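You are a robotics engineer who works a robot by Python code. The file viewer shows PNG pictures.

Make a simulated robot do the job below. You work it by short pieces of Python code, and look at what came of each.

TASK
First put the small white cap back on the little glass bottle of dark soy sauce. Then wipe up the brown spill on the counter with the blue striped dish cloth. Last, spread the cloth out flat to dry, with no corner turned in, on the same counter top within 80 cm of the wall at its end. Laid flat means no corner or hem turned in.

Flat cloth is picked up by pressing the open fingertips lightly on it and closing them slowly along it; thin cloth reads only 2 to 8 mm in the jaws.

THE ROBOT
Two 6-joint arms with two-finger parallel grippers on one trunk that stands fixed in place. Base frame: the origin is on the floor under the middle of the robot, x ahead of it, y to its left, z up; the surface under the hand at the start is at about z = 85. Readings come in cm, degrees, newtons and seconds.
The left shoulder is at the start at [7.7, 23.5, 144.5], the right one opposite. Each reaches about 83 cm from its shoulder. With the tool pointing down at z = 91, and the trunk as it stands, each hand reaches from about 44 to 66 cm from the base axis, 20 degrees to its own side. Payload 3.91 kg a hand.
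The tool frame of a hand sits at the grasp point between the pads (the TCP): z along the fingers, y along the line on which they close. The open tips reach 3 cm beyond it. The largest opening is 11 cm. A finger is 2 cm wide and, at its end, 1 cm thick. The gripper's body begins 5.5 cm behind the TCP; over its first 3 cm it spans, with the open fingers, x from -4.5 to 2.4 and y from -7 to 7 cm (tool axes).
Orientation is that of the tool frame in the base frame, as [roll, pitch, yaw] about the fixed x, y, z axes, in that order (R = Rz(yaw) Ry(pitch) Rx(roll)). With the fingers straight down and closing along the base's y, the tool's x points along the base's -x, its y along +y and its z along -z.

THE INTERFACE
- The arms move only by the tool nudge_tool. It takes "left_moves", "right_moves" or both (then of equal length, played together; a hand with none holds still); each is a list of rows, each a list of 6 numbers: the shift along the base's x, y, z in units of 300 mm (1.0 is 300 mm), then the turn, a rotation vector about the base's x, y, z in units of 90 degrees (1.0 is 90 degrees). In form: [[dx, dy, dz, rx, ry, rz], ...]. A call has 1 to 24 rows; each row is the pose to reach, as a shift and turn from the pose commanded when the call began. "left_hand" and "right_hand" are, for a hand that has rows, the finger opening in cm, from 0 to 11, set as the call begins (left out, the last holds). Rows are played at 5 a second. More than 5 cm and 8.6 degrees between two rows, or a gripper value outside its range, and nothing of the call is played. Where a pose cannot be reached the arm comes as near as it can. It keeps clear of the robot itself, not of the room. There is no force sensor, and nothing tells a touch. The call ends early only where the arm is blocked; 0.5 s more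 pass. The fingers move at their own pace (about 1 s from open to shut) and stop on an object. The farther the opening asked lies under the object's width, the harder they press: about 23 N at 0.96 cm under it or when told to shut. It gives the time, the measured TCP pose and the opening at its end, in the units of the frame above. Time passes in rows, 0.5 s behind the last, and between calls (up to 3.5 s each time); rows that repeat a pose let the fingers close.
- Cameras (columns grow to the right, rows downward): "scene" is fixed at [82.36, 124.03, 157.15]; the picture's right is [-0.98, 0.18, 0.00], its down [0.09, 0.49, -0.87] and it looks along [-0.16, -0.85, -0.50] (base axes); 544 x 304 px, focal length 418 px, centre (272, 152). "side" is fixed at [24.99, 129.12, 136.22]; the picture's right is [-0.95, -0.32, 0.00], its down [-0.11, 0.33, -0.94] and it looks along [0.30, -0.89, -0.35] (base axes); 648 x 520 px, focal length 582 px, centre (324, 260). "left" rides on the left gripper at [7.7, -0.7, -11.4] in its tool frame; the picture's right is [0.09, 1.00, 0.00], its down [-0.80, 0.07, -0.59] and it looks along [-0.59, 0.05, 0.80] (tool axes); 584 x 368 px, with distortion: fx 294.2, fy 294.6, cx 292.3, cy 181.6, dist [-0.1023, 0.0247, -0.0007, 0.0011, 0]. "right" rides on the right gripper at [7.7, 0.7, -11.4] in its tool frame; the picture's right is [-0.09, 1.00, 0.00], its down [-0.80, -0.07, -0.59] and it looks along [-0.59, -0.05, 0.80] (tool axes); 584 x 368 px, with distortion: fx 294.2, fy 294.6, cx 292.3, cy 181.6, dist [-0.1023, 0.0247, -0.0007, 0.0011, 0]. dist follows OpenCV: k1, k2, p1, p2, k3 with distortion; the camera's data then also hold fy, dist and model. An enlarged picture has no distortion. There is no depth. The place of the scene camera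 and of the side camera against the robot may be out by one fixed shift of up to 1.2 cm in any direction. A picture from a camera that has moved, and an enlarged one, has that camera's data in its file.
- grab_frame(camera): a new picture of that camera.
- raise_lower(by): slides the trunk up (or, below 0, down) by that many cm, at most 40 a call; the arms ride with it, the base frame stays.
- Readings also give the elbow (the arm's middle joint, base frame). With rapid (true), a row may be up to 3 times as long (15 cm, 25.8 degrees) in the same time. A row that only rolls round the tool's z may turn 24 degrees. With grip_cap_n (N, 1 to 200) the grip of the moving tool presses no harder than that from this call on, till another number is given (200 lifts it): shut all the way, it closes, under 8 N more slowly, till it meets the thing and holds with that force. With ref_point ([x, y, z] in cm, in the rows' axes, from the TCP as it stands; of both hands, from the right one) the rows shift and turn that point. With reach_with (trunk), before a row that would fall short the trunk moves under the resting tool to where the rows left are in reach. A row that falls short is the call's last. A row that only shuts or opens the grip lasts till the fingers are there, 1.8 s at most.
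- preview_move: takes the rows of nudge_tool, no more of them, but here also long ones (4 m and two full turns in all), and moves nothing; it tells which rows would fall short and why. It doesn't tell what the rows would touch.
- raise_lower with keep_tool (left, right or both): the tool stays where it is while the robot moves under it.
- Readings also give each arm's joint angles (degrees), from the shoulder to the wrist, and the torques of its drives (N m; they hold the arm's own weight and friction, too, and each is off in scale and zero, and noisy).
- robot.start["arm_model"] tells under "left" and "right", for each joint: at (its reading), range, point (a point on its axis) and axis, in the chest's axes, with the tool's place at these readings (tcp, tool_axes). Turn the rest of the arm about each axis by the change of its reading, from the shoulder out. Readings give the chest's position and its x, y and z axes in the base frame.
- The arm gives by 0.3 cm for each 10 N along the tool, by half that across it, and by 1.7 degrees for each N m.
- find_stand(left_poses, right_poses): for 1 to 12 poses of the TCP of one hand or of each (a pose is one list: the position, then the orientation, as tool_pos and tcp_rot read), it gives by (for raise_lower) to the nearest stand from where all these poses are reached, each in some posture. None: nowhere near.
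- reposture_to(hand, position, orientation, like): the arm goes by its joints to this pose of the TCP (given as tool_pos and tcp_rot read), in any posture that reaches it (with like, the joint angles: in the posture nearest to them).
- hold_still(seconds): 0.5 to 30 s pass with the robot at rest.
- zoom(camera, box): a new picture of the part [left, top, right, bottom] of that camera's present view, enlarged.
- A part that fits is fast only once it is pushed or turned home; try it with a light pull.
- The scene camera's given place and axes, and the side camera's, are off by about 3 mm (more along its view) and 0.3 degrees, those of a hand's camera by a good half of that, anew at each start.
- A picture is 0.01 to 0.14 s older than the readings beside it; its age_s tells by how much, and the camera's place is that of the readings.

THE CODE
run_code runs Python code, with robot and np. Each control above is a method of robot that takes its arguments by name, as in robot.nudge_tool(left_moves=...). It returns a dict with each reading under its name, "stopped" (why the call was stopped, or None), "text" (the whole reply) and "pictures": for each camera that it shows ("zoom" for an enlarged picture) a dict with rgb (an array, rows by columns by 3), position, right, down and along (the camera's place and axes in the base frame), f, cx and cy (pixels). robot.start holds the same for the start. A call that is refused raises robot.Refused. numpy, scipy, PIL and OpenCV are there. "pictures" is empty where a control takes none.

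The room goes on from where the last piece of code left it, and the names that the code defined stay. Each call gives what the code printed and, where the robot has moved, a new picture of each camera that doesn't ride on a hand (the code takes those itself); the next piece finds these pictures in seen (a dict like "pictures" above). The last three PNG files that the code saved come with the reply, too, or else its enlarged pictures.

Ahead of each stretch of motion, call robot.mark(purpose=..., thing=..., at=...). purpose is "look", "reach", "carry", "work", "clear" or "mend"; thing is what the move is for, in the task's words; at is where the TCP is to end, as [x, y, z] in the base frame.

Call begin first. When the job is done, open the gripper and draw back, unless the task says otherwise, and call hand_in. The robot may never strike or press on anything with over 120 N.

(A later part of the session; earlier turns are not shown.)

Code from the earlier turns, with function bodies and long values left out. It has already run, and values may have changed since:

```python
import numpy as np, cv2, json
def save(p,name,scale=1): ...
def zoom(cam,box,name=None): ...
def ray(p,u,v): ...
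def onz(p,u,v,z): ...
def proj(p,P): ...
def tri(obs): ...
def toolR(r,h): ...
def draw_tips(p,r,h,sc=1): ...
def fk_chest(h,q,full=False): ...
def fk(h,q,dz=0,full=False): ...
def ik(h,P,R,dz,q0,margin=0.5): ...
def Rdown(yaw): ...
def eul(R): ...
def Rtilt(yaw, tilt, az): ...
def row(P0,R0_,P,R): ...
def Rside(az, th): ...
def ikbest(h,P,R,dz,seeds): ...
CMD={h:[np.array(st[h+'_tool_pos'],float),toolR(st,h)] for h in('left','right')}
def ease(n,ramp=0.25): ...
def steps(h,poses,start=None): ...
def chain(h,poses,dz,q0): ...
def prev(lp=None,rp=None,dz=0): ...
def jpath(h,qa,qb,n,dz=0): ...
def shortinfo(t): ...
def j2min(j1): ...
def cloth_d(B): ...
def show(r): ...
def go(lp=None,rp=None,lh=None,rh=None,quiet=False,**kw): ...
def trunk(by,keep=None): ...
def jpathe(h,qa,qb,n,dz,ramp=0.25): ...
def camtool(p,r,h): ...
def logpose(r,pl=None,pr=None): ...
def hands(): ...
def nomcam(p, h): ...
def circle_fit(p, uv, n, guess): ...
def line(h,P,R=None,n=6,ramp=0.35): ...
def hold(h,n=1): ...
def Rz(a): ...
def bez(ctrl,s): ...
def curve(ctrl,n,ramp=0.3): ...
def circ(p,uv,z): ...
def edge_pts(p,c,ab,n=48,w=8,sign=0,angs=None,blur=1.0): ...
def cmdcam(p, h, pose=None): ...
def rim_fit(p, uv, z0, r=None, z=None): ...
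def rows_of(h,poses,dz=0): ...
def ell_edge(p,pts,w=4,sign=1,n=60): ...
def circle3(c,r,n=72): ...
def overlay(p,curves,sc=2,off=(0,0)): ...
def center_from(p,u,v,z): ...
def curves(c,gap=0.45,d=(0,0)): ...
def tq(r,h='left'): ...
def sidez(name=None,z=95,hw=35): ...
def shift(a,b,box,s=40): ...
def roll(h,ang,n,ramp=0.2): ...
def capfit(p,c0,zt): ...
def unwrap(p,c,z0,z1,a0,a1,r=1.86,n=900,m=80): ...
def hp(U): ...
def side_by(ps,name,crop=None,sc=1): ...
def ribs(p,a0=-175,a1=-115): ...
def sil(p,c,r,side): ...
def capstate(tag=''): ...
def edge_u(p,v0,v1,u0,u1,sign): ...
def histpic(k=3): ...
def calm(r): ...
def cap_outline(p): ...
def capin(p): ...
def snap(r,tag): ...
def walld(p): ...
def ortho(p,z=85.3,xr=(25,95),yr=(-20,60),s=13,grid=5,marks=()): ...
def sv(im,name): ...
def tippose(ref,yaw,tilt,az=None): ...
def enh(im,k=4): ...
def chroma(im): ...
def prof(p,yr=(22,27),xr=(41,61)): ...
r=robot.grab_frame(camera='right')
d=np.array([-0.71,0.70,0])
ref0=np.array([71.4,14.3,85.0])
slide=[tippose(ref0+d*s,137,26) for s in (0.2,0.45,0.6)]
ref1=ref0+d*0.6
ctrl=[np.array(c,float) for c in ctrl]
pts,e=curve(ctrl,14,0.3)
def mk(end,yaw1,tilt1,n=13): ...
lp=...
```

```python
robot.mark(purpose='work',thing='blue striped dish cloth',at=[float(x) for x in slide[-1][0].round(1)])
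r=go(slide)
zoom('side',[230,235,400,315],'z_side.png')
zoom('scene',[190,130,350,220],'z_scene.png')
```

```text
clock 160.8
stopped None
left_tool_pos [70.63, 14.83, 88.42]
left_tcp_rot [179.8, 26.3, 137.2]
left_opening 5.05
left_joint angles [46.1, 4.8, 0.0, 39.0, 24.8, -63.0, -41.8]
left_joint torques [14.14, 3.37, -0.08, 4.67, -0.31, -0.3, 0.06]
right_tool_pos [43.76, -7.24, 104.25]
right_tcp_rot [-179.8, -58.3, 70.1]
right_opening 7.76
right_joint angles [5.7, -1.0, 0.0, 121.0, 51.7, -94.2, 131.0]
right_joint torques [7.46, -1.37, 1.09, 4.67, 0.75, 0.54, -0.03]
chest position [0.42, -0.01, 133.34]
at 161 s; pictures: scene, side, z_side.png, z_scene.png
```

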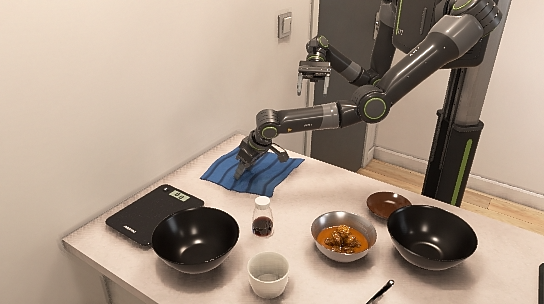

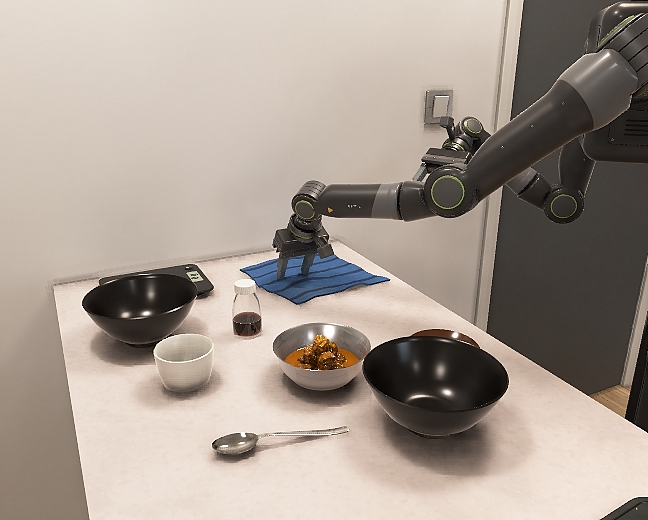

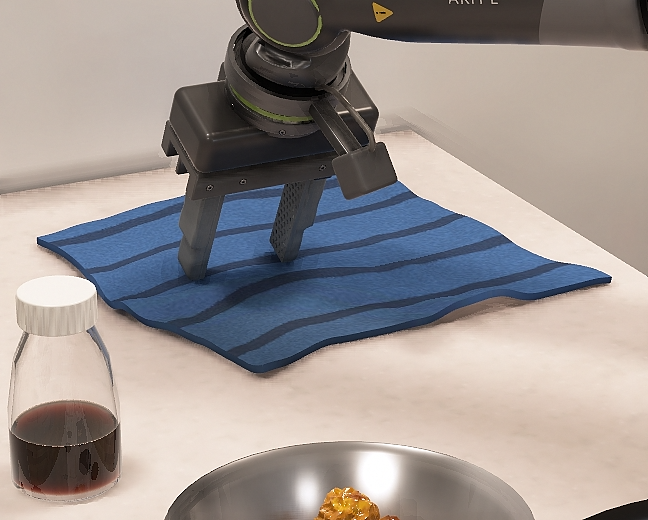

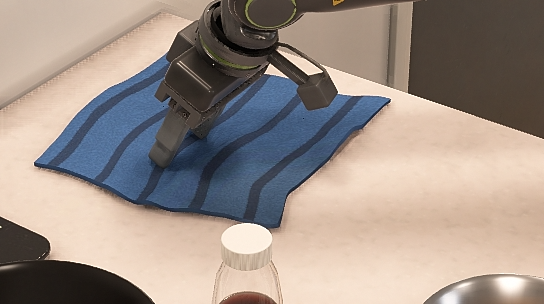

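```python
ref2=ref0+d*0.3
def mk2(end,yaw1,tilt1,n=12):
    ctrl=[ref2+np.array([0,0,0.5]),ref2+np.array([0,0,13]),np.array([63,20,end[2]]),np.array(end)]
    ctrl=[np.array(c,float) for c in ctrl]
    pts,e=curve(ctrl,n,0.25)
    lp=[tippose(ref2+np.array([0,0,0.5]),137,26)]
    for P,s in zip(pts,e):
        u=np.clip((s-0.1)/0.9,0,1)
        lp.append(tippose(P,137+(yaw1-137)*u,26+(tilt1-26)*u))
    return lp
lp=mk2([47,28,103],165,37)
t=prev(lp);print(steps('left',lp),t)
assert 'short' not in t and 'REFUSED' not in t
robot.mark(purpose='clear',thing='blue striped dish cloth',at=[float(x) for x in lp[-1][0].round(1)])
r=go(lp,lh=8)
zoom('side',[230,235,400,315],'z_side.png')
zoom('scene',[190,125,350,215],'z_scene.png')
pl=robot.grab_frame(camera='left')['pictures']['left']
save(pl,'l_now.png',2)
```

```text
(np.float64(4.2), np.float64(3.71)) every row is in reach
clock 163.9
stopped None
left_tool_pos [45.77, 28.35, 106.02]
left_tcp_rot [-179.9, 37.0, 165.0]
left_opening 8.04
left_joint angles [5.9, 29.6, 0.0, 132.5, 33.1, -94.6, 9.5]
left_joint torques [6.65, 6.46, -0.01, 4.75, -0.18, 0.64, 0.01]
right_tool_pos [43.86, -7.08, 104.26]
right_tcp_rot [-179.8, -58.0, 70.0]
right_opening 7.76
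right_joint angles [5.9, -0.9, 0.0, 120.7, 51.8, -94.0, 131.0]
right_joint torques [7.75, -1.2, 1.11, 5.18, 0.75, 0.44, -0.03]
chest position [0.42, 0.14, 133.43]
at 164 s; pictures: scene, side, z_side.png, z_scene.png, l_now.png
```

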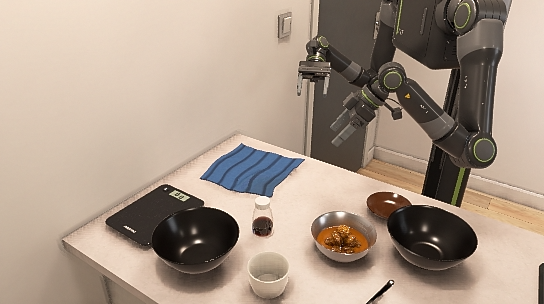

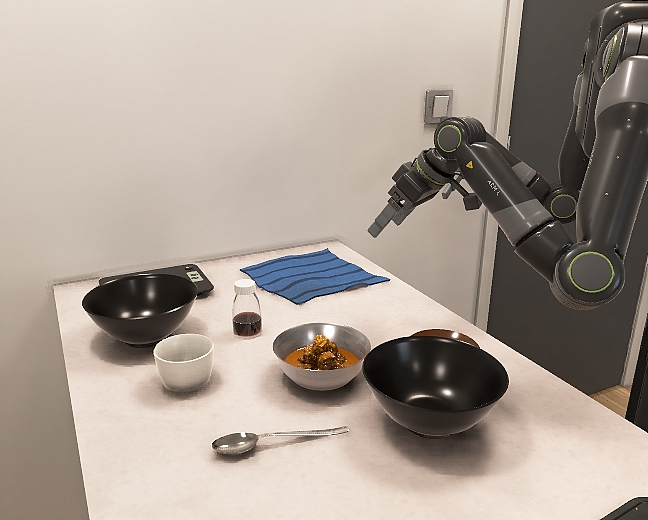

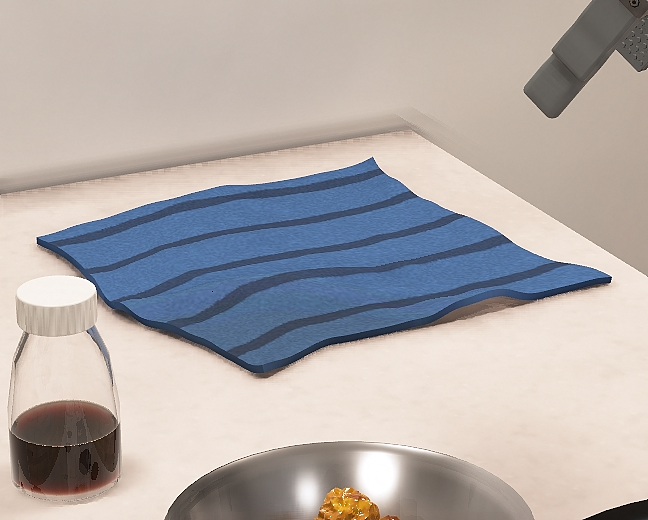

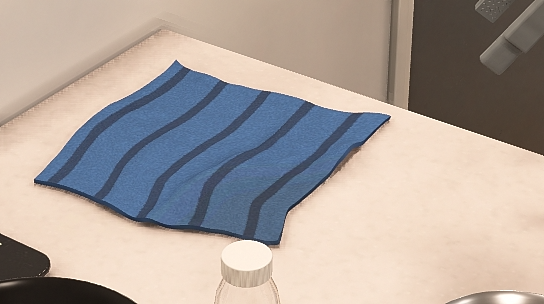

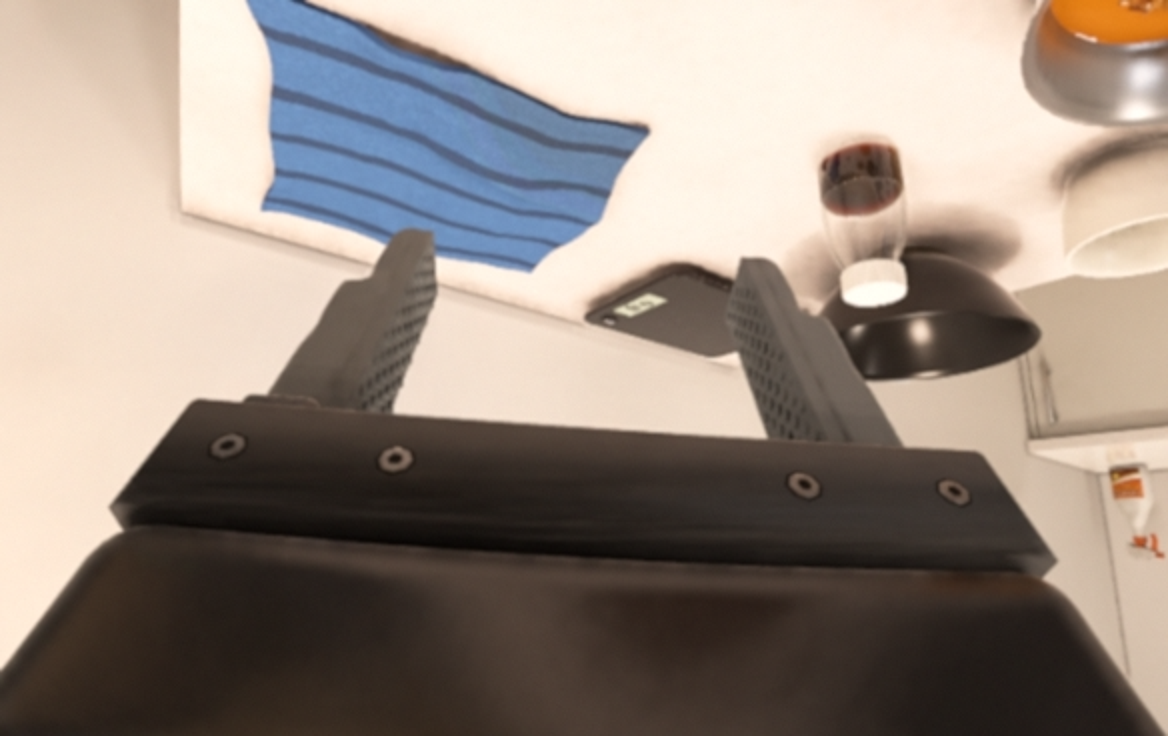

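```python
ps=zoom('scene',[190,125,350,215])
pd_=zoom('side',[230,225,400,325])
pr=robot.grab_frame(camera='right')['pictures']['right']
ims=[ortho(p,85.4,(40,92),(-12,36),11) for p in (ps,pd_,pl,pr)]
sv(np.vstack([np.hstack(ims[:2]),np.hstack(ims[2:])]),'o4.png')
zoom('scene',[270,160,400,235],'z_spill.png')
zoom('side',[215,268,285,345],'z_cap.png')
```

```text
at 164 s; pictures: o4.png, z_spill.png, z_cap.png
```

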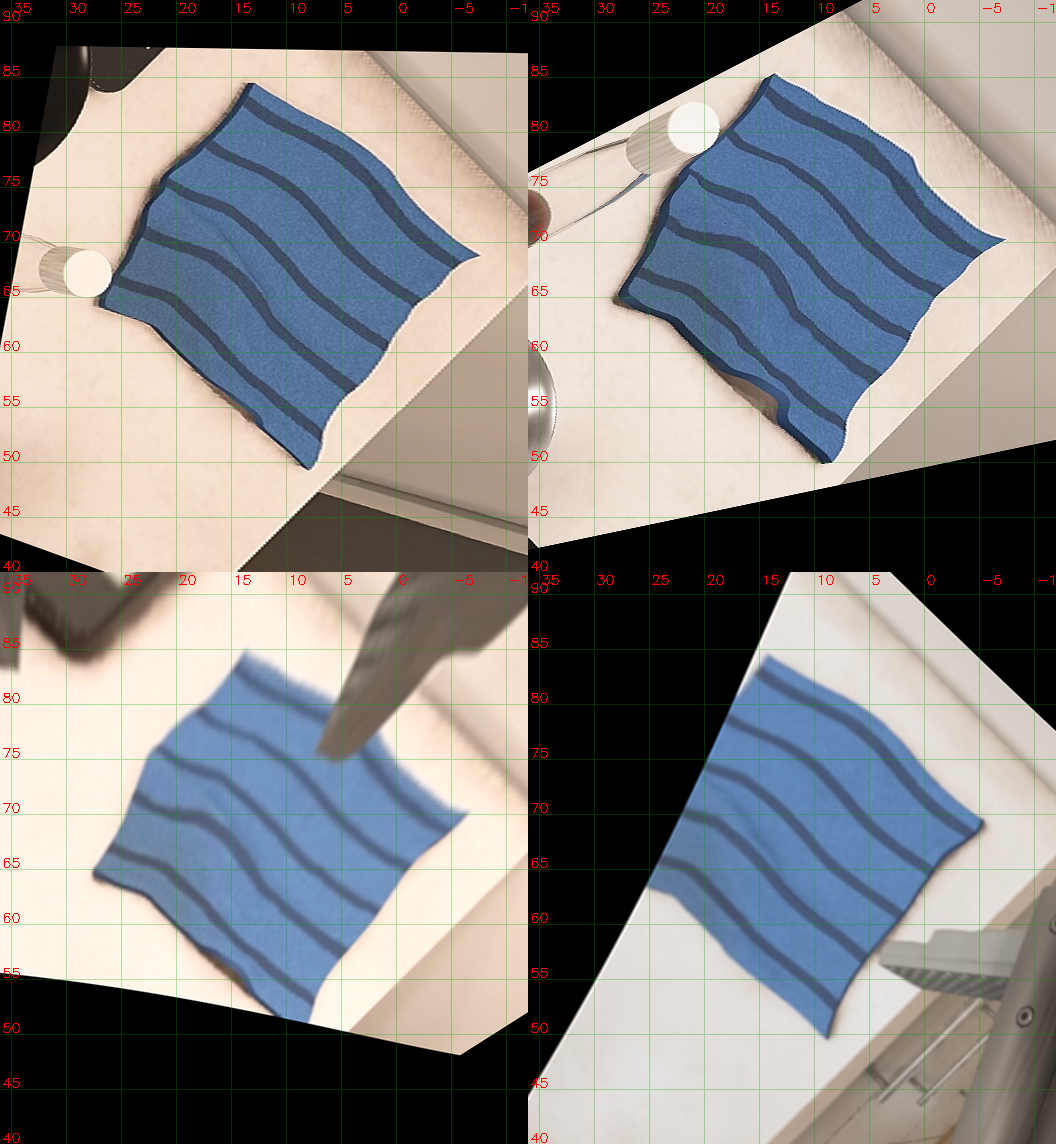

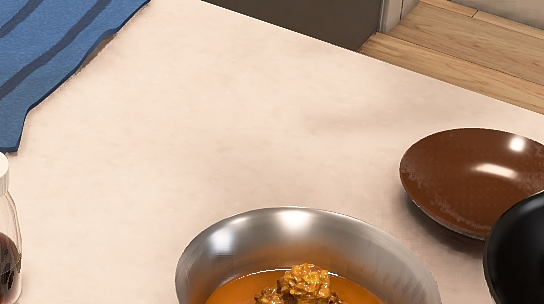

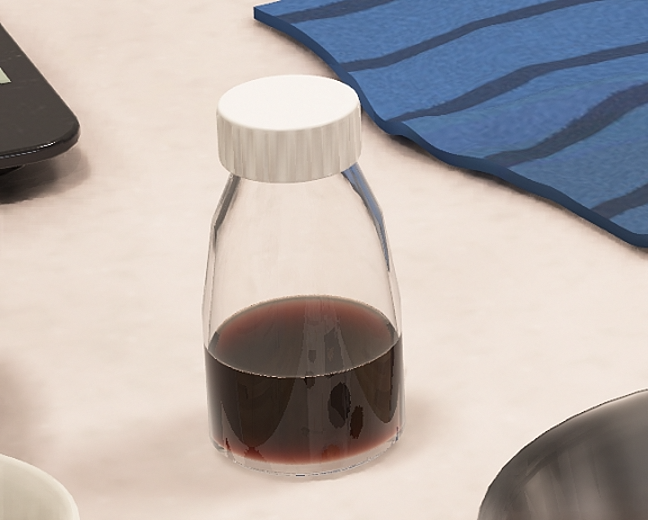

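Request:
hand_in()

```text
Handed in.
```

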